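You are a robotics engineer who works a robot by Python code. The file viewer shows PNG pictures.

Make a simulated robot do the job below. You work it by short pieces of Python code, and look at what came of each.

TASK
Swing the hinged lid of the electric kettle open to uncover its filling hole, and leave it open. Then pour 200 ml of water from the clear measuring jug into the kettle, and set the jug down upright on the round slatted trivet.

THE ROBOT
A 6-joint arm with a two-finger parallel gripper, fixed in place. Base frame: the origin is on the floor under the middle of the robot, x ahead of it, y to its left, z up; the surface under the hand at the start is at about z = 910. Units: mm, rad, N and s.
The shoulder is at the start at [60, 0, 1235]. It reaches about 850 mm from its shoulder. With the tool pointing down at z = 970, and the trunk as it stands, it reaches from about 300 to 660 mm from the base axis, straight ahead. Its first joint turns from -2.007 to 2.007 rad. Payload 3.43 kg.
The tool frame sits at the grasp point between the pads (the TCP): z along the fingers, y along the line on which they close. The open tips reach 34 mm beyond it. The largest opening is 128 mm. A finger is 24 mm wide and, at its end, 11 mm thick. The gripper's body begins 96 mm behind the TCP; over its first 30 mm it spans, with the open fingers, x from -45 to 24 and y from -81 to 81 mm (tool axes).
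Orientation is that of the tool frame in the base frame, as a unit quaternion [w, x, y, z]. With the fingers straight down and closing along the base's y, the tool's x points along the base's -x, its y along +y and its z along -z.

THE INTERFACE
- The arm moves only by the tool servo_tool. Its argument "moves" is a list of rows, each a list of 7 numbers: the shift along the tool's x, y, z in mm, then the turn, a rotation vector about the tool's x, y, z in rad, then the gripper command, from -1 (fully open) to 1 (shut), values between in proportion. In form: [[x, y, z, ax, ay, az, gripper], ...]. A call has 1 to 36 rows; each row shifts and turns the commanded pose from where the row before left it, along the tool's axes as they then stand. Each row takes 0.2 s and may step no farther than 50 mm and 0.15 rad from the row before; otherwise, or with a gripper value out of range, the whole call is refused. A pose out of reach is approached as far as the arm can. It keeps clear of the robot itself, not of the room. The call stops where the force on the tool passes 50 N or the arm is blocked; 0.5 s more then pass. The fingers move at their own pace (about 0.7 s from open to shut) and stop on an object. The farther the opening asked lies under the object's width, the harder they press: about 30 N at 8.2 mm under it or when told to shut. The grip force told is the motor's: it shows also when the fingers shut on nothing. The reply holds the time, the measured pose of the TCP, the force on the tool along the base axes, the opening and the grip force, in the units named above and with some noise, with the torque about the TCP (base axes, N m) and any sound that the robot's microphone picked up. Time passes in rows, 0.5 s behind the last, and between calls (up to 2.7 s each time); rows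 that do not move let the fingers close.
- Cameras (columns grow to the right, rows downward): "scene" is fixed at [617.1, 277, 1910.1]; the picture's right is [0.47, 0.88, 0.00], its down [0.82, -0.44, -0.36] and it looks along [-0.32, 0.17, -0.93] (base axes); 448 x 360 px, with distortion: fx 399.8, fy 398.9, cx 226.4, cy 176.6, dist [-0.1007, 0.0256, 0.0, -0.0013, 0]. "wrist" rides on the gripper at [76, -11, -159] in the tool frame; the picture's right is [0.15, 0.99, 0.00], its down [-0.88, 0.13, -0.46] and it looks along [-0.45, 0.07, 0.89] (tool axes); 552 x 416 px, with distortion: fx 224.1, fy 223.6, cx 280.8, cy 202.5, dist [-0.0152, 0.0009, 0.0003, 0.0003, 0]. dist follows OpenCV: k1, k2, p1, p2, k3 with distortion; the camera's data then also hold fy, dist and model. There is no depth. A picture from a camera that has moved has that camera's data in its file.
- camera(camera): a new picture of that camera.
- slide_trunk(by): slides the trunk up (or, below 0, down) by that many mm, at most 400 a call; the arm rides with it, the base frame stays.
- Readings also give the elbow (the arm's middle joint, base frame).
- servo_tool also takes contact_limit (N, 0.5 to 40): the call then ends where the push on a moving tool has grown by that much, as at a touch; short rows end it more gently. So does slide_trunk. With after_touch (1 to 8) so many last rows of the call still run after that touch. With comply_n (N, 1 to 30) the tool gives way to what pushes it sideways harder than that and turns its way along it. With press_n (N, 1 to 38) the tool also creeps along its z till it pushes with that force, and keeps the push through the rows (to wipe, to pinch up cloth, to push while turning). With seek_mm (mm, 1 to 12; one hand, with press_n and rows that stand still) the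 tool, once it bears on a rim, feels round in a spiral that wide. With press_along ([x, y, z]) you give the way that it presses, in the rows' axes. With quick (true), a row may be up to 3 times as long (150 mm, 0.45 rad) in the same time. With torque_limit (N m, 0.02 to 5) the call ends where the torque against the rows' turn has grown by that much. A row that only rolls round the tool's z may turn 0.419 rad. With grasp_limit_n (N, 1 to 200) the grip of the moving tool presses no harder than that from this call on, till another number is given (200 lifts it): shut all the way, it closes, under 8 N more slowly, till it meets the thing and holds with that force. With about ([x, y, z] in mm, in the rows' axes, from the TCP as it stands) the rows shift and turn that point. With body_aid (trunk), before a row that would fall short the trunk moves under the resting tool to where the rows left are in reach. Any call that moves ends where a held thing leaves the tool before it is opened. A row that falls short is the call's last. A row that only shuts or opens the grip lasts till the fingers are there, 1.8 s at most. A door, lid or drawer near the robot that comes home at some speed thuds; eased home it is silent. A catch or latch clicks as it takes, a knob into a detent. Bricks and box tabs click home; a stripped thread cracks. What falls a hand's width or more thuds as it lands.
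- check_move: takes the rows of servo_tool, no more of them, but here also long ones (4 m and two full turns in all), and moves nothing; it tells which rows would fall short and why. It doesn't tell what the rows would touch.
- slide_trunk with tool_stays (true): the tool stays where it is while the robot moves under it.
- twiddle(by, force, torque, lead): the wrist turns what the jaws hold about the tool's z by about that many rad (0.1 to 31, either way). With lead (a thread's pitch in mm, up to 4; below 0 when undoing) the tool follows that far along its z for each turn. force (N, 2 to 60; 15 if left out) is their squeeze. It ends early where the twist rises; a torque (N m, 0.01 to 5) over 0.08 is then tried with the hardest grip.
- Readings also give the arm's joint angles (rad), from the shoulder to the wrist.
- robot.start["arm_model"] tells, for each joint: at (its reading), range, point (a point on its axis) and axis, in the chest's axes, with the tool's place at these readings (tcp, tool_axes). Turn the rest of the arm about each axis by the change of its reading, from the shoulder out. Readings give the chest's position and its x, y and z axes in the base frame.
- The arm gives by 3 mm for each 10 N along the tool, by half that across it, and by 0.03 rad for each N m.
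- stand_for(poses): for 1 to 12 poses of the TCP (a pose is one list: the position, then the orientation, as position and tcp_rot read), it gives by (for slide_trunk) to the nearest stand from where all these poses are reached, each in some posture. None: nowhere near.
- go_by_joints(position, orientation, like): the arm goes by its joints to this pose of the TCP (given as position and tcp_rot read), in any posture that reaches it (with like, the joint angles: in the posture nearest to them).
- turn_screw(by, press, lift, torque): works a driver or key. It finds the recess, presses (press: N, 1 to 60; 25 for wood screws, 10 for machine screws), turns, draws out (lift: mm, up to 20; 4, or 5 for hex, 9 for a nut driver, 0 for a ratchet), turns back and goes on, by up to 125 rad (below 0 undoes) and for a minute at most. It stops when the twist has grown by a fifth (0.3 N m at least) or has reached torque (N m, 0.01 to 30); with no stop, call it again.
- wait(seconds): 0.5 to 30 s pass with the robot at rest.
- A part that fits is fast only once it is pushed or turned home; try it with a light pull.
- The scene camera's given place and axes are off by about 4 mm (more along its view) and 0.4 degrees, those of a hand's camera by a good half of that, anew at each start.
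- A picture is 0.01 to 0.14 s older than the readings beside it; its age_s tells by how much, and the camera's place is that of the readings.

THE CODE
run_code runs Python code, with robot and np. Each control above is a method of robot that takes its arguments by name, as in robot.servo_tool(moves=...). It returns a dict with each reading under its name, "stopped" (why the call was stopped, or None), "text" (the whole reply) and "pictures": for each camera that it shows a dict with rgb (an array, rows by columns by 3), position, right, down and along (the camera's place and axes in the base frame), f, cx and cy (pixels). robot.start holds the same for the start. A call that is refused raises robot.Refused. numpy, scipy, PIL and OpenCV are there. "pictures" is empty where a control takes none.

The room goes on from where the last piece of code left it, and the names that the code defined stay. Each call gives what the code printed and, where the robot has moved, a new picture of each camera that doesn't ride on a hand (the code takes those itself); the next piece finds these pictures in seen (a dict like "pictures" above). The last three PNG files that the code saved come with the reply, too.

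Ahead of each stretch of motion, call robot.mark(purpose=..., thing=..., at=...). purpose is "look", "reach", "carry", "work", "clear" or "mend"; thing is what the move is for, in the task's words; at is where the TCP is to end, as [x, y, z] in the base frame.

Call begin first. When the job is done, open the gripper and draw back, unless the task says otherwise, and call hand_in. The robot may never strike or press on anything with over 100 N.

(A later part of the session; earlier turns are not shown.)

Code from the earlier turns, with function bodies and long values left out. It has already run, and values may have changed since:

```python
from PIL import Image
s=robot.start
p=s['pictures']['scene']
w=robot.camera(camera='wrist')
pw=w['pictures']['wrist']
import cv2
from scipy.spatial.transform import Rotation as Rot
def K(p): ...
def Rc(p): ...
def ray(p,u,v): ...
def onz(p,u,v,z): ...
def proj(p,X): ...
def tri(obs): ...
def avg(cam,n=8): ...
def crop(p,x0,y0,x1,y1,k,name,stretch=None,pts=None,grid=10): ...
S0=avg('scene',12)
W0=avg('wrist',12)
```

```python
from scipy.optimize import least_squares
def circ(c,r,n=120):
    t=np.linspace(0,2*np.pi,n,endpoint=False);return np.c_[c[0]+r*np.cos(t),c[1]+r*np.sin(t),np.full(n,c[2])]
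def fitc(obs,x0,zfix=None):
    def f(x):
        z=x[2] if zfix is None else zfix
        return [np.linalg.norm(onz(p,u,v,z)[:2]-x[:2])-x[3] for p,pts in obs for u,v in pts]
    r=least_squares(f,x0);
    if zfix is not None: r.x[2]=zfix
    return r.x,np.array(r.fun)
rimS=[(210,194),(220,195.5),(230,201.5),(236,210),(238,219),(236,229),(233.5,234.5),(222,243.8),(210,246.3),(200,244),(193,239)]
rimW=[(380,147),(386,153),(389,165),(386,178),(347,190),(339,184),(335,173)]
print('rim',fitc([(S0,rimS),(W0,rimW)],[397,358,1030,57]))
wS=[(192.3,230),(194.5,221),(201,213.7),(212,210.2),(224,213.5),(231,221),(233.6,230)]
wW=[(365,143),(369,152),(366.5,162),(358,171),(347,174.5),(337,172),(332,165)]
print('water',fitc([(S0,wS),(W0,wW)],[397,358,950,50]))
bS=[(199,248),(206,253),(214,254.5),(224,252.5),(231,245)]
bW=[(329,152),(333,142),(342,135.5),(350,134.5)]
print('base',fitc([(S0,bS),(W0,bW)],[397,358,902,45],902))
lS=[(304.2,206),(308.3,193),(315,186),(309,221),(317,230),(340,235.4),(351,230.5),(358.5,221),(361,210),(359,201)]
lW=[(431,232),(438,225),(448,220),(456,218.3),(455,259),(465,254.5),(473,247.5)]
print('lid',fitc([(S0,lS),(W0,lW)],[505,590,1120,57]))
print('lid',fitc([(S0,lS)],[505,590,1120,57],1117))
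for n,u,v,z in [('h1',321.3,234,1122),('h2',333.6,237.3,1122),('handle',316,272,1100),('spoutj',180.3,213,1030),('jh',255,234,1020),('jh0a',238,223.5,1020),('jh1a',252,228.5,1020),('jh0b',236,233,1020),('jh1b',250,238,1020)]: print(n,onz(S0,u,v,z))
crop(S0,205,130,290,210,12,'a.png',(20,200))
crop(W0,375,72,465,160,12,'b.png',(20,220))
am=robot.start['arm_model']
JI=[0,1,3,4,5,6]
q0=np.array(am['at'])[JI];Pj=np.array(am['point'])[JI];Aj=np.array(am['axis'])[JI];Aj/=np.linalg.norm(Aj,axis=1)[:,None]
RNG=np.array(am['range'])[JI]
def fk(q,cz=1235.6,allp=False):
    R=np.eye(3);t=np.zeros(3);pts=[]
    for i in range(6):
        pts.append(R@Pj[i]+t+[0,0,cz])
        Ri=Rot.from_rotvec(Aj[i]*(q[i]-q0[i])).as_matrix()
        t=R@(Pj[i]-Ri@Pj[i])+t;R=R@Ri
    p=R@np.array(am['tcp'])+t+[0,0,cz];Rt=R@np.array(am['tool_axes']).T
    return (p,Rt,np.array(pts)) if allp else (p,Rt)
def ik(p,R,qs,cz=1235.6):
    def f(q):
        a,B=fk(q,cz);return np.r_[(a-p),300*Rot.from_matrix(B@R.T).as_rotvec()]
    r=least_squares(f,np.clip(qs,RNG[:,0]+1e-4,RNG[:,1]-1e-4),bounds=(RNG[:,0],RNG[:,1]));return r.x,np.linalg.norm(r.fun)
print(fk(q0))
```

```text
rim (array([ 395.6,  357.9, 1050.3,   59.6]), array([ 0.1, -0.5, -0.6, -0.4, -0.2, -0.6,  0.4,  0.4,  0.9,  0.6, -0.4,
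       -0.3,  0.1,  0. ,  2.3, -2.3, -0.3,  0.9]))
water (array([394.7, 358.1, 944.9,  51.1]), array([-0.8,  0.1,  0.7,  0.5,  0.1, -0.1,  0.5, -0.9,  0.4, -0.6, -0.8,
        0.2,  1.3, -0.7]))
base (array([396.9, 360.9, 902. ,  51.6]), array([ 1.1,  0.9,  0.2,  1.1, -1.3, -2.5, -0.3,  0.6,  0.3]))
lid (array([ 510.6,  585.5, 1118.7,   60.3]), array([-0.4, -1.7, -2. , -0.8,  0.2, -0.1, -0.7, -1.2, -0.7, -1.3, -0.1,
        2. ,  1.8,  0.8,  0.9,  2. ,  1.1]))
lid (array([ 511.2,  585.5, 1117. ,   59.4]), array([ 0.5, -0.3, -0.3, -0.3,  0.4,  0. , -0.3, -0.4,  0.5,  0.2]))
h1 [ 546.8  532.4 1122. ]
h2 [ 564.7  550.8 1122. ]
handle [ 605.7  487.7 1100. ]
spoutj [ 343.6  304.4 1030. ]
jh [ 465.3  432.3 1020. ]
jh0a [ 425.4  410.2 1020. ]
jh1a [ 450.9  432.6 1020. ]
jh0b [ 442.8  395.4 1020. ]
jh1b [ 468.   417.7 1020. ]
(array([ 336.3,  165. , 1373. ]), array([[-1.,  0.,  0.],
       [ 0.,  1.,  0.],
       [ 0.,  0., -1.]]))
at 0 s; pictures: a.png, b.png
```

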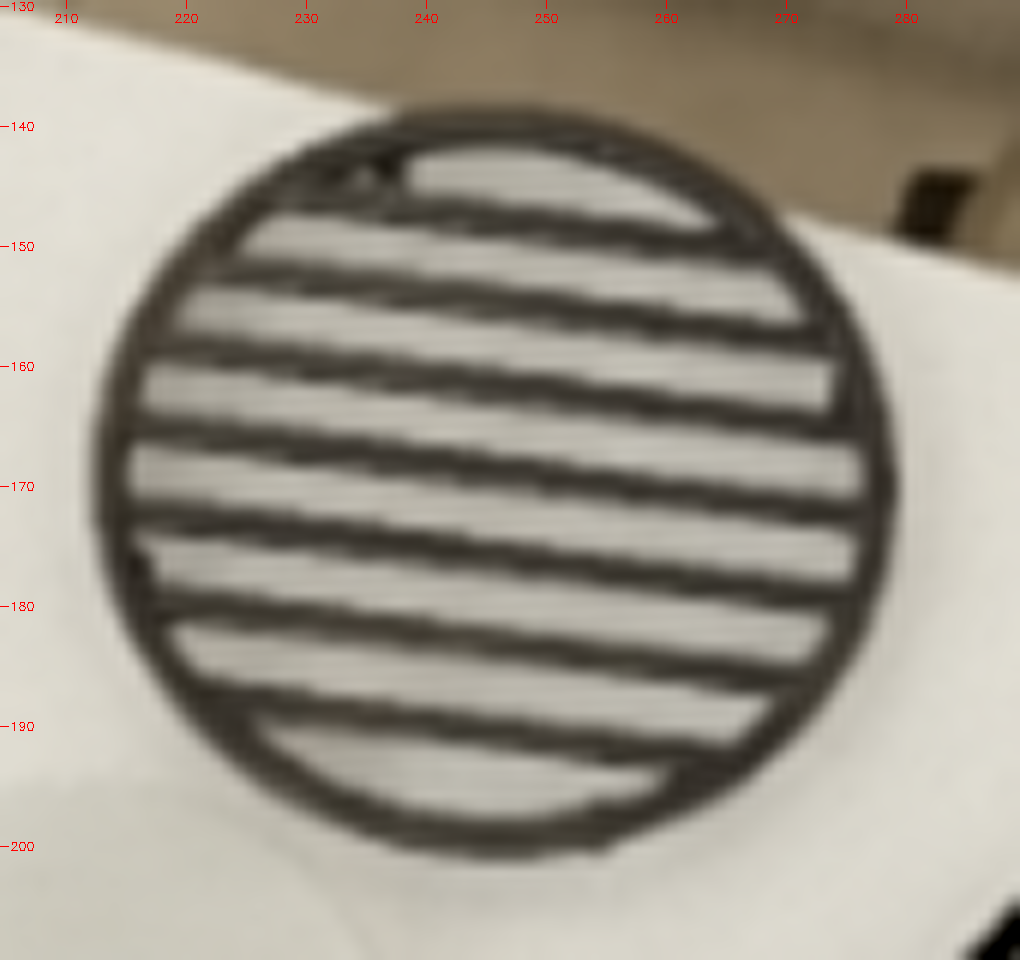

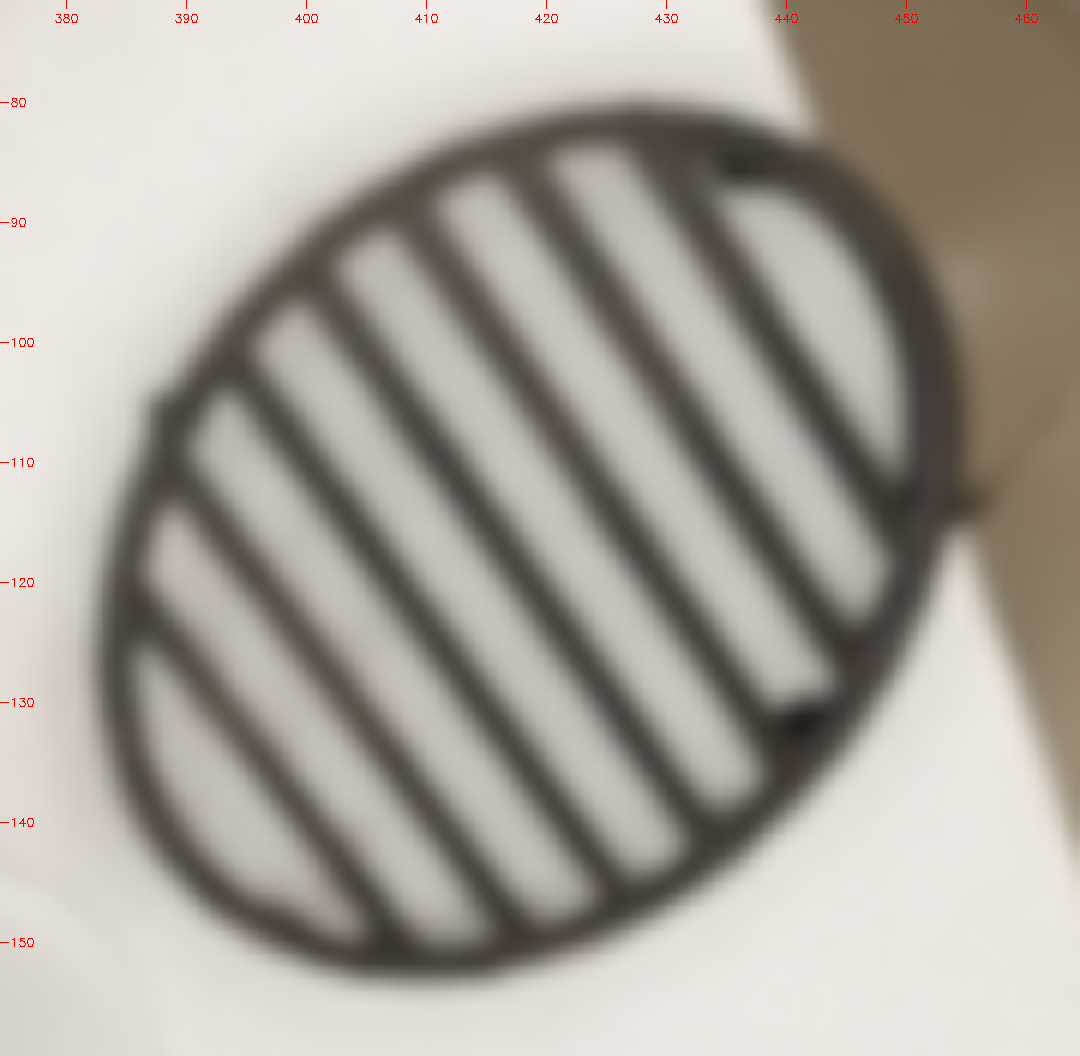

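```python
np.set_printoptions(precision=2,suppress=True,linewidth=150)
D=np.array([1,1,0])/2**.5;E=np.array([1,-1,0])/2**.5;U=np.array([0,0,1.])
rad=np.radians
def hz(az): return np.array([np.cos(rad(az)),np.sin(rad(az)),0])
def Rtool(az,pitch): # camera on top
    z=hz(az)*np.cos(rad(pitch))-U*np.sin(rad(pitch));x=hz(az)*np.sin(rad(pitch))+U*np.cos(rad(pitch));return np.c_[x,np.cross(z,x),z]
def rot(ax,deg): return Rot.from_rotvec(np.array(ax)*rad(deg)).as_matrix()
tS=[(212.2,168),(217,152),(229,141.5),(246,138),(265,144),(276,157),(279.3,171),(274,187),(262,197.5),(246,201),(229,196.5),(216,183)]
tW=[(382.7,126),(385,113),(396,95),(410,84),(427,79.7),(443,84.5),(453,97),(453.5,116),(446,134),(430,148),(410,153.3),(394,149),(385,139)]
print('trivet',fitc([(S0,tS),(W0,tW)],[274,522,910,90]))
for u,v in [(226,118),(351,152),(60,66)]:
    X=onz(S0,u,v,0);print('floor',X,X@D,X@E)
knob=np.array([502.7,593.2,1142]);hinge=np.array([555.8,541.6,1122])
for cz in (1235,1150,1100,1050,1000):
    print('cz',cz)
    for az,pt in ((45,0),(35,0),(25,0),(35,10)):
        R=Rtool(az,pt);p=knob-R[:,2]*18;q=np.array([-1,1,1,-2,.6,-1]);out=[]
        for a in (0,25,50,75,100):
            Q=rot(D,a);q,e=ik(hinge+Q@(p-hinge),Q@R,q,cz)
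            if a in(0,50,100): out.append((q[3:],round(e)))
        print('  lid',az,pt,out)
    for beta,al in ((0,0),(10,0),(10,8),(20,5)):
        R=Rtool(-45+beta,al);c=np.array([395.5,358,980]);p=c-R[:,2]*5
        q,e=ik(p,R,[-1.3,1.2,.8,-1.5,1.8,-1.5],cz)
        lip=np.array([395.5,358,1050])-D*68;o=[]
        for psi in (-55,-45,-30):
            Q=rot(hz(psi+90),76)@rot(U,psi-225);L=np.array([511,585.5,1145])-hz(psi)*15
            q2,e2=ik(L+Q@(p-lip),Q@R,[-1.1,1,1,-2.2,.6,.5],cz);o.append((q2[2:],round(e2)))
        print('  jug',beta,al,q,round(e),o)
```

```text
trivet (array([279.08, 517.71, 916.39,  91.3 ]), array([-1.08,  0.26,  0.8 ,  0.08, -0.22, -1.56, -0.72,  0.01,  1.2 ,  1.1 ,  0.57, -1.22, -0.27, -0.04,  0.1 ,  0.98,  0.37, -0.75, -0.04, -0.42,
        2.11,  0.77, -1.45, -0.97,  0.38]))
floor [-343.21  790.77    0.  ] 316.47416817171387 -801.8395907825748
floor [ 150.38 1279.96    0.  ] 1011.4032761119855 -798.7379156950035
floor [-1123.39    97.67    -0.  ] -725.290687854604 -863.420144187702
cz 1235
  lid 45 0 [(array([-2.86,  0.96, -0.16]), 0), (array([-2.86,  0.88,  0.69]), 14), (array([-2.86,  0.86,  1.56]), 39)]
  lid 35 0 [(array([-2.54,  0.98, -0.37]), 0), (array([-2.65,  0.7 ,  0.52]), 0), (array([-2.86,  0.57,  1.52]), 37)]
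  lid 25 0 [(array([-2.23,  1.03, -0.58]), 0), (array([-2.19,  0.58,  0.11]), 0), (array([-2.86,  0.25,  1.48]), 32)]
  lid 35 10 [(array([-2.4 ,  0.75, -0.49]), 0), (array([-2.86,  0.48,  0.67]), 6), (array([-2.86,  0.53,  1.52]), 86)]
  jug 0 0 [-1.3   1.88  0.23 -1.29  1.98 -0.97] 10 [(array([ 1.06, -2.24,  0.83,  0.62]), 0), (array([ 1.32, -2.59,  0.81,  0.93]), 0), (array([ 1.52, -2.86,  0.82,  1.14]), 37)]
  jug 10 0 [-1.33  1.62  0.81 -1.29  1.81 -0.68] 0 [(array([ 1.04, -2.47,  0.99,  0.8 ]), 0), (array([ 1.29, -2.76,  1.01,  1.06]), 0), (array([ 1.47, -2.86,  1.05,  1.17]), 56)]
  jug 10 8 [-1.32  1.48  0.97 -1.2   1.69 -0.65] 0 [(array([ 1.18, -2.68,  0.92,  0.96]), 0), (array([ 1.33, -2.86,  0.94,  1.12]), 20), (array([ 1.48, -2.86,  0.97,  1.15]), 92)]
  jug 20 5 [-1.35  1.41  1.23 -1.34  1.6  -0.5 ] 0 [(array([ 1.04, -2.76,  1.1 ,  0.98]), 0), (array([ 1.2 , -2.86,  1.14,  1.11]), 27), (array([ 1.38, -2.86,  1.21,  1.2 ]), 96)]
cz 1150
  lid 45 0 [(array([-2.83,  0.81, -0.22]), 0), (array([-2.86,  0.7 ,  0.66]), 8), (array([-2.86,  0.68,  1.53]), 32)]
  lid 35 0 [(array([-2.47,  0.86, -0.47]), 0), (array([-2.51,  0.54,  0.35]), 0), (array([-2.86,  0.37,  1.49]), 28)]
  lid 25 0 [(array([-2.16,  0.95, -0.72]), 0), (array([-1.88,  0.49, -0.25]), 0), (array([-0.76, -0.13, -0.67]), 0)]
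  lid 35 10 [(array([-2.25,  0.64, -0.69]), 0), (array([-2.8 ,  0.29,  0.58]), 0), (array([-2.86,  0.32,  1.49]), 77)]
  jug 0 0 [-1.29  1.5   0.72 -1.25  1.97 -0.85] 0 [(array([ 1.06, -2.11,  0.74,  0.44]), 0), (array([ 1.32, -2.49,  0.68,  0.79]), 0), (array([ 1.52, -2.86,  0.64,  1.1 ]), 30)]
  jug 10 0 [-1.33  1.33  1.11 -1.29  1.81 -0.67] 0 [(array([ 1.09, -2.41,  0.89,  0.7 ]), 0), (array([ 1.33, -2.72,  0.88,  0.99]), 0), (array([ 1.5 , -2.86,  0.88,  1.14]), 52)]
  jug 10 8 [-1.32  1.22  1.19 -1.21  1.7  -0.68] 0 [(array([ 1.22, -2.62,  0.8 ,  0.87]), 0), (array([ 1.37, -2.86,  0.8 ,  1.09]), 15), (array([ 1.5 , -2.86,  0.78,  1.11]), 87)]
  jug 20 5 [-1.35  1.15  1.43 -1.34  1.61 -0.55] 0 [(array([ 1.14, -2.73,  1.  ,  0.94]), 0), (array([ 1.29, -2.86,  1.03,  1.08]), 24), (array([ 1.45, -2.86,  1.06,  1.16]), 93)]
cz 1100
  lid 45 0 [(array([-2.79,  0.71, -0.27]), 0), (array([-2.86,  0.59,  0.64]), 3), (array([-2.86,  0.55,  1.51]), 27)]
  lid 35 0 [(array([-2.41,  0.78, -0.57]), 0), (array([-2.35,  0.44,  0.17]), 0), (array([-2.86,  0.24,  1.48]), 22)]
  lid 25 0 [(array([-2.1 ,  0.9 , -0.82]), 0), (array([-1.62,  0.46, -0.54]), 0), (array([-2.02, -0.1 ,  0.6 ]), 0)]
  lid 35 10 [(array([-2.11,  0.57, -0.86]), 0), (array([-2.53,  0.17,  0.31]), 0), (array([-0.81, -0.44, -0.66]), 0)]
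  jug 0 0 [-1.29  1.34  0.87 -1.25  1.97 -0.86] 0 [(array([ 1.  , -1.99,  0.69,  0.29]), 0), (array([ 1.28, -2.39,  0.59,  0.66]), 0), (array([ 1.48, -2.86,  0.52,  1.08]), 25)]
  jug 10 0 [-1.33  1.19  1.21 -1.3   1.82 -0.71] 0 [(array([ 1.08, -2.34,  0.82,  0.61]), 0), (array([ 1.32, -2.68,  0.79,  0.93]), 0), (array([ 1.49, -2.86,  0.77,  1.11]), 48)]
  jug 10 8 [-1.32  1.1   1.26 -1.21  1.72 -0.73] 0 [(array([ 1.19, -2.57,  0.71,  0.79]), 0), (array([ 1.35, -2.86,  0.69,  1.07]), 11), (array([ 1.47, -2.86,  0.65,  1.09]), 82)]
  jug 20 5 [-1.35  1.02  1.5  -1.34  1.63 -0.61] 0 [(array([ 1.14, -2.71,  0.92,  0.89]), 0), (array([ 1.3 , -2.86,  0.93,  1.06]), 21), (array([ 1.45, -2.86,  0.95,  1.14]), 90)]
cz 1050
  lid 45 0 [(array([-2.73,  0.6 , -0.35]), 0), (array([-2.83,  0.46,  0.59]), 0), (array([-2.86,  0.42,  1.49]), 21)]
  lid 35 0 [(array([-2.32,  0.7 , -0.69]), 0), (array([-2.08,  0.36, -0.12]), 0), (array([-0.33, -0.15, -1.08]), 0)]
  lid 25 0 [(array([-2.01,  0.84, -0.96]), 0), (array([-1.33,  0.48, -0.86]), 0), (array([ 0.44,  0.22, -1.85]), 0)]
  lid 35 10 [(array([-1.92,  0.51, -1.08]), 0), (array([-1.49,  0.1 , -0.74]), 0), (array([-1.08, -0.36, -0.36]), 0)]
  jug 0 0 [-1.29  1.21  0.95 -1.27  1.98 -0.91] 0 [(array([ 0.9 , -1.83,  0.64,  0.08]), 0), (array([ 1.2 , -2.23,  0.5 ,  0.48]), 0), (array([ 1.41, -2.86,  0.39,  1.07]), 19)]
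  jug 10 0 [-1.33  1.06  1.27 -1.31  1.83 -0.78] 0 [(array([ 1.02, -2.25,  0.74,  0.48]), 0), (array([ 1.27, -2.62,  0.68,  0.85]), 0), (array([ 1.44, -2.86,  0.64,  1.09]), 43)]
  jug 10 8 [-1.32  0.98  1.3  -1.22  1.75 -0.81] 0 [(array([ 1.14, -2.48,  0.61,  0.68]), 0), (array([ 1.31, -2.86,  0.58,  1.05]), 6), (array([ 1.41, -2.86,  0.52,  1.07]), 77)]
  jug 20 5 [-1.35  0.89  1.54 -1.35  1.64 -0.69] 0 [(array([ 1.12, -2.67,  0.83,  0.83]), 0), (array([ 1.28, -2.86,  0.83,  1.04]), 17), (array([ 1.42, -2.86,  0.82,  1.11]), 87)]
cz 1000
  lid 45 0 [(array([-2.63,  0.48, -0.46]), 0), (array([-2.7 ,  0.33,  0.45]), 0), (array([-2.86,  0.29,  1.48]), 15)]
  lid 35 0 [(array([-2.19,  0.62, -0.86]), 0), (array([-1.67,  0.31, -0.56]), 0), (array([-1.85, -0.05,  0.44]), 0)]
  lid 25 0 [(array([-1.9 ,  0.79, -1.12]), 0), (array([-1.05,  0.54, -1.18]), 0), (array([ 0.25,  0.38, -1.65]), 0)]
  lid 35 10 [(array([-1.66,  0.48, -1.38]), 0), (array([-0.53,  0.19, -1.71]), 0), (array([ 1.59,  0.32, -3.  ]), 3)]
  jug 0 0 [-1.29  1.11  0.99 -1.3   2.   -0.98] 0 [(array([ 0.74, -1.61,  0.62, -0.2 ]), 0), (array([ 1.08, -1.97,  0.42,  0.19]), 0), (array([ 1.31, -2.86,  0.25,  1.06]), 13)]
  jug 10 0 [-1.33  0.95  1.3  -1.33  1.85 -0.86] 0 [(array([ 0.92, -2.12,  0.66,  0.31]), 0), (array([ 1.19, -2.52,  0.57,  0.73]), 0), (array([ 1.36, -2.86,  0.51,  1.08]), 37)]
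  jug 10 8 [-1.32  0.88  1.3  -1.24  1.78 -0.9 ] 0 [(array([ 1.04, -2.33,  0.51,  0.5 ]), 0), (array([ 1.23, -2.86,  0.45,  1.03]), 0), (array([ 1.31, -2.86,  0.37,  1.06]), 71)]
  jug 20 5 [-1.35  0.78  1.55 -1.36  1.67 -0.79] 0 [(array([ 1.05, -2.61,  0.72,  0.75]), 0), (array([ 1.22, -2.86,  0.71,  1.02]), 13), (array([ 1.35, -2.86,  0.68,  1.09]), 82)]
at 0 s; pictures: none, as the robot has not moved
```

```python
from scipy.interpolate import CubicSpline,PchipInterpolator
from scipy.spatial.transform import Slerp
last=robot.start
def Rq(q): return Rot.from_quat([q[1],q[2],q[3],q[0]]).as_matrix()
def qR(R): q=Rot.from_matrix(R).as_quat();return [q[3],q[0],q[1],q[2]]
def cur(r=None):
    r=r or last;return np.array(r['position'],float),Rq(r['tcp_rot'])
def joints(r=None): return np.array((r or last)['joint angles'])[JI]
def G(w): return float(np.clip(1-2*w/128,-1,1))
def rows_of(poses,start):
    p,R=start;rows=[]
    for P,Q,g in poses:
        rows.append([float(v) for v in np.r_[R.T@(P-p),Rot.from_matrix(R.T@Q).as_rotvec(),g]]);p,R=P,Q
    return rows
def timed(fn,vmax=35,wmax=.13,ramp=3,N=200):
    # fn(s)->(p,R,g); returns eased samples
    ss=np.linspace(0,1,N+1);P=[fn(s) for s in ss]
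    c=np.r_[0,np.cumsum([max(np.linalg.norm(P[i+1][0]-P[i][0])/vmax,Rot.from_matrix(P[i][1].T@P[i+1][1]).magnitude()/wmax,1e-9) for i in range(N)])]
    n=1
    while True:
        w=np.minimum(1,np.minimum((np.arange(n)+.7)/ramp,(n-np.arange(n)-.3)/ramp))
        if w.sum()>=c[-1]:break
        n+=1
    return [fn(float(np.interp(t,c,ss))) for t in np.cumsum(w)/w.sum()*c[-1]]
def line(a,b,g0,g1=None):
    g1=g0 if g1 is None else g1;rv=Rot.from_matrix(a[1].T@b[1]).as_rotvec()
    return lambda s:(a[0]+(b[0]-a[0])*s,a[1]@Rot.from_rotvec(rv*s).as_matrix(),g0+(g1-g0)*s)
def show(r): print(r['text'] if r['stopped'] else '\n'.join(l for l in r['text'].split('\n') if not l.startswith(('chest axes','trunk travel'))))
def run(poses,start=None,**k):
    global last
    last=robot.servo_tool(moves=rows_of(poses,start or cur()),**k);show(last);return last
def trace(poses,q=None,cz=None,every=2):
    q=joints() if q is None else q;cz=cz or last['chest position'][2]
    for i,(p,R,g) in enumerate(poses):
        q2,e=ik(p,R,q,cz)
        if i%every==0 or i==len(poses)-1 or e>1: print(i,p.round(),q2,round(e,1),'dq',np.abs(q2-q).max().round(2),'wrist',fk(q2,cz,True)[2][4].round())
        q=q2
    return q
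cz=1050.6
Rk=Rtool(20,0);ppre=knob-Rk[:,2]*85+U*12
qpre,e=ik(ppre,Rk,[-1.2,1,1,-1.9,.9,-1],cz);print(qpre,e)
def f1(s):
    p,R=fk(q0+(qpre-q0)*s,cz);return p,R,-1+(G(60)+1)*s
P1=timed(f1);trace(P1,q0,cz)
Ct=np.array(W0['position'])-np.array(robot.start['position']);R0=Rq(robot.start['tcp_rot']);Ct=R0.T@Ct;Cr=Rc(W0)@R0
def wcam(p,R):
    c=dict(W0);c['position']=p+R@Ct;M=Cr@R.T;c['right'],c['down'],c['along']=M;return c
for i,(p,R,g) in enumerate(P1): c=wcam(p,R);print(i,c['position'].round(),proj(c,[[395,358,980],[460,423,1000],knob]).round().tolist())
```

```text
[-1.31  0.66  1.39 -1.88  1.04 -1.  ] 1.573092212643914e-13
0 [ 340.  165. 1186.] [-0.55 -0.01  1.4  -0.02  1.75  0.52] 0.0 dq 0.02 wrist [ 337.  169. 1437.]
2 [ 364.  163. 1173.] [-0.6   0.04  1.4  -0.15  1.7   0.42] 0.0 dq 0.08 wrist [ 342.  193. 1421.]
4 [ 394.  165. 1162.] [-0.67  0.1   1.4  -0.31  1.64  0.28] 0.0 dq 0.08 wrist [ 345.  225. 1401.]
6 [ 423.  173. 1156.] [-0.73  0.16  1.4  -0.47  1.58  0.15] 0.0 dq 0.08 wrist [ 345.  256. 1380.]
8 [ 449.  187. 1155.] [-0.79  0.21  1.4  -0.62  1.52  0.03] 0.0 dq 0.07 wrist [ 340.  285. 1359.]
10 [ 471.  208. 1156.] [-0.85  0.26  1.39 -0.77  1.47 -0.09] 0.0 dq 0.07 wrist [ 333.  313. 1337.]
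12 [ 489.  235. 1160.] [-0.91  0.31  1.39 -0.91  1.41 -0.21] 0.0 dq 0.07 wrist [ 323.  340. 1316.]
14 [ 502.  268. 1165.] [-0.97  0.36  1.39 -1.05  1.36 -0.32] 0.0 dq 0.07 wrist [ 310.  364. 1294.]
16 [ 510.  308. 1169.] [-1.02  0.41  1.39 -1.18  1.31 -0.43] 0.0 dq 0.07 wrist [ 296.  388. 1273.]
18 [ 510.  351. 1172.] [-1.08  0.46  1.39 -1.32  1.26 -0.54] 0.0 dq 0.07 wrist [ 279.  409. 1251.]
20 [ 503.  399. 1173.] [-1.13  0.51  1.39 -1.45  1.2  -0.65] 0.0 dq 0.07 wrist [ 260.  428. 1229.]
22 [ 488.  448. 1172.] [-1.19  0.55  1.39 -1.58  1.16 -0.76] 0.0 dq 0.07 wrist [ 240.  446. 1207.]
24 [ 466.  498. 1167.] [-1.24  0.6   1.39 -1.71  1.11 -0.86] 0.0 dq 0.06 wrist [ 218.  461. 1184.]
26 [ 437.  545. 1159.] [-1.29  0.64  1.39 -1.83  1.06 -0.96] 0.0 dq 0.06 wrist [ 196.  474. 1163.]
28 [ 423.  564. 1154.] [-1.31  0.66  1.39 -1.88  1.04 -1.  ] 0.0 dq 0.01 wrist [ 187.  478. 1154.]
0 [ 263.  155. 1344.] [[385.0, 190.0], [410.0, 232.0], [555.0, 330.0]]
1 [ 268.  157. 1337.] [[393.0, 192.0], [415.0, 236.0], [558.0, 348.0]]
2 [ 277.  159. 1327.] [[404.0, 196.0], [421.0, 245.0], [560.0, 379.0]]
3 [ 287.  162. 1317.] [[416.0, 203.0], [427.0, 256.0], [555.0, 414.0]]
4 [ 297.  166. 1309.] [[427.0, 212.0], [430.0, 269.0], [543.0, 449.0]]
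5 [ 306.  170. 1302.] [[437.0, 223.0], [431.0, 282.0], [524.0, 481.0]]
6 [ 316.  175. 1296.] [[445.0, 235.0], [430.0, 295.0], [499.0, 510.0]]
7 [ 325.  181. 1291.] [[451.0, 248.0], [427.0, 307.0], [468.0, 535.0]]
8 [ 333.  189. 1288.] [[456.0, 262.0], [421.0, 319.0], [433.0, 553.0]]
9 [ 341.  197. 1285.] [[459.0, 276.0], [414.0, 330.0], [394.0, 565.0]]
10 [ 349.  207. 1284.] [[460.0, 289.0], [406.0, 338.0], [355.0, 570.0]]
11 [ 356.  219. 1282.] [[460.0, 302.0], [396.0, 345.0], [314.0, 567.0]]
12 [ 362.  232. 1282.] [[459.0, 314.0], [387.0, 350.0], [275.0, 558.0]]
13 [ 366.  246. 1281.] [[457.0, 326.0], [377.0, 353.0], [238.0, 542.0]]
14 [ 370.  262. 1281.] [[454.0, 336.0], [368.0, 354.0], [205.0, 521.0]]
15 [ 372.  278. 1280.] [[452.0, 346.0], [359.0, 353.0], [177.0, 494.0]]
16 [ 373.  297. 1280.] [[449.0, 354.0], [352.0, 351.0], [153.0, 462.0]]
17 [ 372.  316. 1279.] [[447.0, 362.0], [347.0, 347.0], [137.0, 428.0]]
18 [ 370.  336. 1278.] [[446.0, 369.0], [344.0, 343.0], [126.0, 391.0]]
19 [ 366.  357. 1276.] [[446.0, 376.0], [343.0, 338.0], [123.0, 354.0]]
20 [ 359.  378. 1273.] [[446.0, 383.0], [344.0, 334.0], [127.0, 318.0]]
21 [ 351.  400. 1270.] [[448.0, 391.0], [347.0, 330.0], [137.0, 283.0]]
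22 [ 341.  422. 1266.] [[450.0, 399.0], [352.0, 328.0], [153.0, 251.0]]
23 [ 330.  444. 1260.] [[454.0, 409.0], [359.0, 327.0], [175.0, 224.0]]
24 [ 316.  465. 1254.] [[458.0, 421.0], [366.0, 328.0], [200.0, 203.0]]
25 [ 300.  486. 1246.] [[462.0, 434.0], [375.0, 332.0], [228.0, 187.0]]
26 [ 285.  504. 1238.] [[466.0, 448.0], [384.0, 337.0], [255.0, 178.0]]
27 [ 274.  515. 1232.] [[468.0, 458.0], [389.0, 342.0], [272.0, 175.0]]
28 [ 270.  520. 1230.] [[469.0, 463.0], [391.0, 344.0], [279.0, 174.0]]
at 0 s; pictures: none, as the robot has not moved
```

```python
robot.mark(purpose='reach',thing='lid of the electric kettle',at=ppre.round().tolist())
last=robot.slide_trunk(by=-185);show(last)
W1=avg('wrist',10)
crop(W1,330,140,460,260,10,'a.png',(140,220))
crop(W1,0,0,552,416,3,'b.png',grid=50)
P1=timed(line(cur(),(ppre,Rk),-1,G(60)));trace(P1)
print(robot.check_move(moves=rows_of(P1,cur()))['text'])
```

```text
time_s: 2.8
position: [336.2, 164.7, 1188.5]
tcp_rot: [0.0, 0.0, 1.0, 0.0]
contact_force: [0.4, 0.2, 0.7]
torque: [-0.02, -0.02, 0.0]
width: 128.0
finger_force: 0.1
joint angles: [-0.538, -0.014, 0.0, 1.396, 0.0, 1.761, 0.538]
elbow: [87.9, 14.1, 1350.2]
chest position: [0.7, 0.2, 1050.9]
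0 [ 337.  169. 1188.] [-0.53 -0.01  1.4   0.02  1.75  0.56] 0.0 dq 0.02 wrist [ 338.  164. 1439.]
2 [ 343.  195. 1186.] [-0.5  -0.    1.41  0.14  1.68  0.67] 0.0 dq 0.08 wrist [ 347.  156. 1434.]
4 [ 351.  231. 1183.] [-0.47 -0.02  1.47  0.3   1.54  0.82] 0.0 dq 0.08 wrist [ 351.  147. 1420.]
6 [ 358.  266. 1180.] [-0.46 -0.05  1.58  0.45  1.35  0.95] 0.0 dq 0.1 wrist [ 347.  142. 1398.]
8 [ 366.  302. 1177.] [-0.48 -0.09  1.72  0.59  1.12  1.06] 0.0 dq 0.12 wrist [ 336.  144. 1370.]
10 [ 374.  338. 1174.] [-0.54 -0.13  1.86  0.74  0.85  1.14] 0.0 dq 0.14 wrist [ 318.  155. 1337.]
12 [ 381.  373. 1170.] [-0.64 -0.14  1.98  0.95  0.55  1.17] 0.0 dq 0.16 wrist [ 296.  177. 1302.]
14 [ 389.  409. 1167.] [-0.78 -0.1   2.07  1.49  0.23  0.86] 0.0 dq 0.36 wrist [ 271.  210. 1266.]
16 [ 397.  445. 1164.] [-0.88 -0.01  2.07  2.86  0.21 -0.28] 15.4 dq 0.44 wrist [ 261.  245. 1237.]
17 [ 401.  462. 1163.] [-0.87  0.05  2.03  2.86  0.27 -0.2 ] 41.6 dq 0.08 wrist [ 273.  254. 1230.]
18 [ 405.  480. 1161.] [-0.86  0.1   1.98  2.86  0.31 -0.11] 68.5 dq 0.08 wrist [ 285.  264. 1224.]
19 [ 409.  498. 1160.] [-0.86  0.16  1.92  2.86  0.33 -0.03] 95.9 dq 0.08 wrist [ 298.  275. 1221.]
20 [ 412.  516. 1158.] [-0.86  0.21  1.85  2.86  0.33  0.06] 123.7 dq 0.09 wrist [ 310.  287. 1220.]
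21 [ 416.  534. 1157.] [-0.86  0.27  1.77  2.86  0.3   0.15] 151.6 dq 0.09 wrist [ 321.  301. 1221.]
22 [ 420.  550. 1155.] [-0.86  0.32  1.69  2.86  0.26  0.24] 176.6 dq 0.09 wrist [ 332.  316. 1225.]
23 [ 422.  560. 1154.] [-0.87  0.36  1.62  2.86  0.22  0.3 ] 192.1 dq 0.07 wrist [ 338.  326. 1230.]
24 [ 423.  564. 1154.] [-0.87  0.37  1.59  2.86  0.2   0.32] 198.5 dq 0.03 wrist [ 341.  331. 1232.]
would fall short: row 17, 18, 19, 20, 21, 22, 23, 24, 25 (row 17: joint 4 at its end (1 is at the shoulder); short by 10.0 mm and 0.07 rad; another posture of the arm reaches the last pose; with body_aid the robot looks for a place from which the rows are in reach)
at 3 s; pictures: scene, a.png, b.png
```

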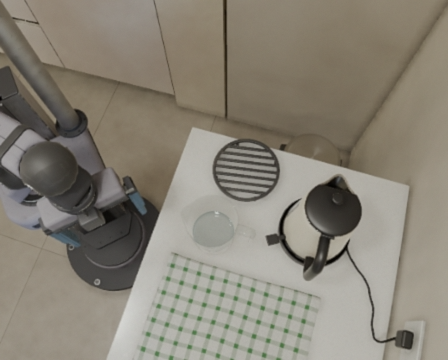

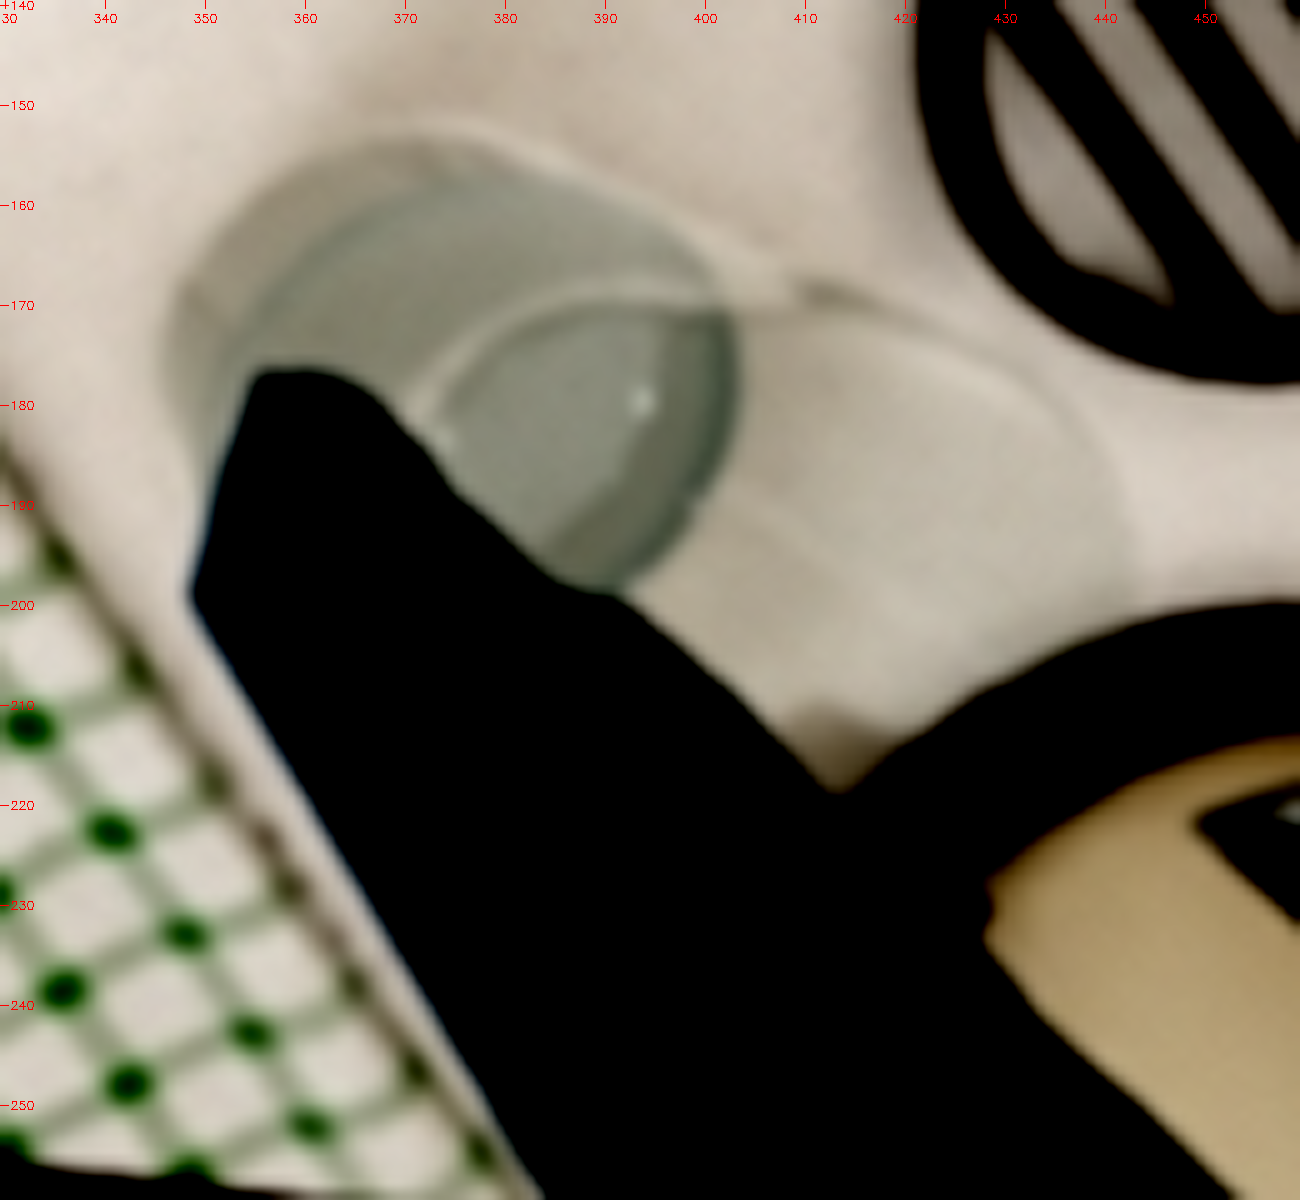

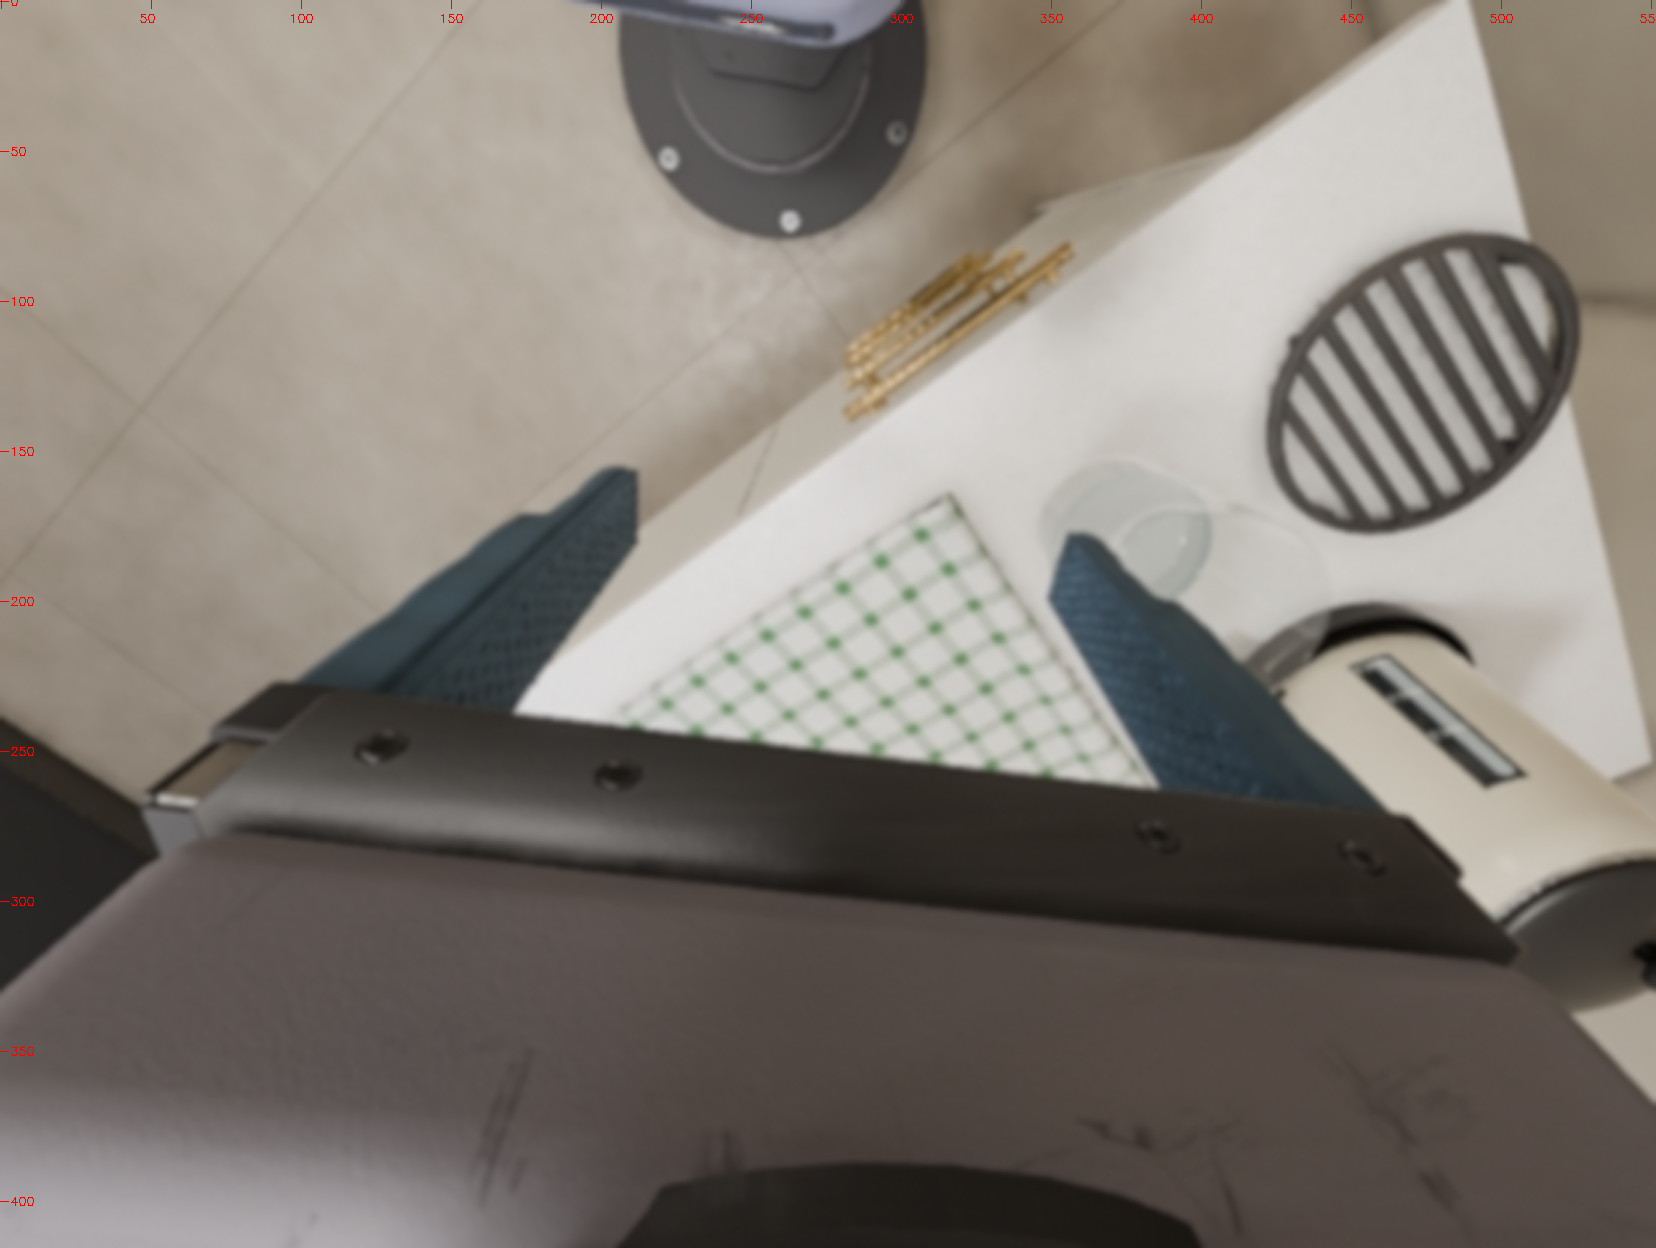

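```python
pa,Ra=cur();qa=joints()
ppre=knob-Rk[:,2]*95+U*8
qpre,e=ik(ppre,Rk,qpre,cz)
def f1(s):
    p,R=fk(qa+(qpre-qa)*s,cz);return .35*p+.65*(pa+(ppre-pa)*s),R,-1+(G(70)+1)*s
P1=timed(f1,wmax=.14);qe=trace(P1,every=4)
c=robot.check_move(moves=rows_of(P1,cur()))['text'];print(c,len(P1))
if 'fall short' not in c or 'no row' in c:
    run(P1)
    W2=avg('wrist',10)
    crop(W2,0,0,552,416,3,'b.png',grid=50)
    crop(W2,205,135,365,245,9,'a.png',(0,150))
```

```text
0 [ 338.  168. 1187.] [-0.56 -0.    1.39 -0.02  1.76  0.53] 0.0 dq 0.02 wrist [ 336.  172. 1438.]
4 [ 365.  209. 1174.] [-0.82  0.15  1.3  -0.33  1.74  0.39] 0.0 dq 0.08 wrist [ 316.  273. 1412.]
8 [ 393.  261. 1167.] [-1.02  0.31  1.23 -0.64  1.72  0.14] 0.0 dq 0.07 wrist [ 282.  363. 1368.]
12 [ 414.  320. 1165.] [-1.17  0.44  1.21 -0.92  1.64 -0.15] 0.0 dq 0.07 wrist [ 243.  426. 1315.]
16 [ 428.  386. 1165.] [-1.26  0.54  1.24 -1.18  1.51 -0.43] 0.0 dq 0.07 wrist [ 208.  462. 1260.]
20 [ 430.  457. 1162.] [-1.32  0.6   1.32 -1.45  1.34 -0.69] 0.0 dq 0.07 wrist [ 185.  477. 1209.]
24 [ 421.  530. 1155.] [-1.33  0.63  1.4  -1.74  1.15 -0.9 ] 0.0 dq 0.08 wrist [ 176.  477. 1165.]
27 [ 413.  561. 1150.] [-1.33  0.65  1.43 -1.89  1.06 -0.98] 0.0 dq 0.02 wrist [ 178.  475. 1150.]
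every row is in reach 28
time_s: 9.0
position: [414.0, 561.0, 1150.5]
tcp_rot: [-0.123, 0.698, 0.121, 0.695]
contact_force: [0.1, -1.0, -1.0]
torque: [0.01, 0.0, 0.01]
width: 70.2
finger_force: 0.1
joint angles: [-1.328, 0.651, 0.0, 1.422, -1.881, 1.059, -0.984]
elbow: [109.5, 199.6, 1264.0]
joints allow a turn about the tool's z of: [3.84, -1.92]
chest position: [0.7, 0.2, 1050.9]
at 9 s; pictures: scene, b.png, a.png
```

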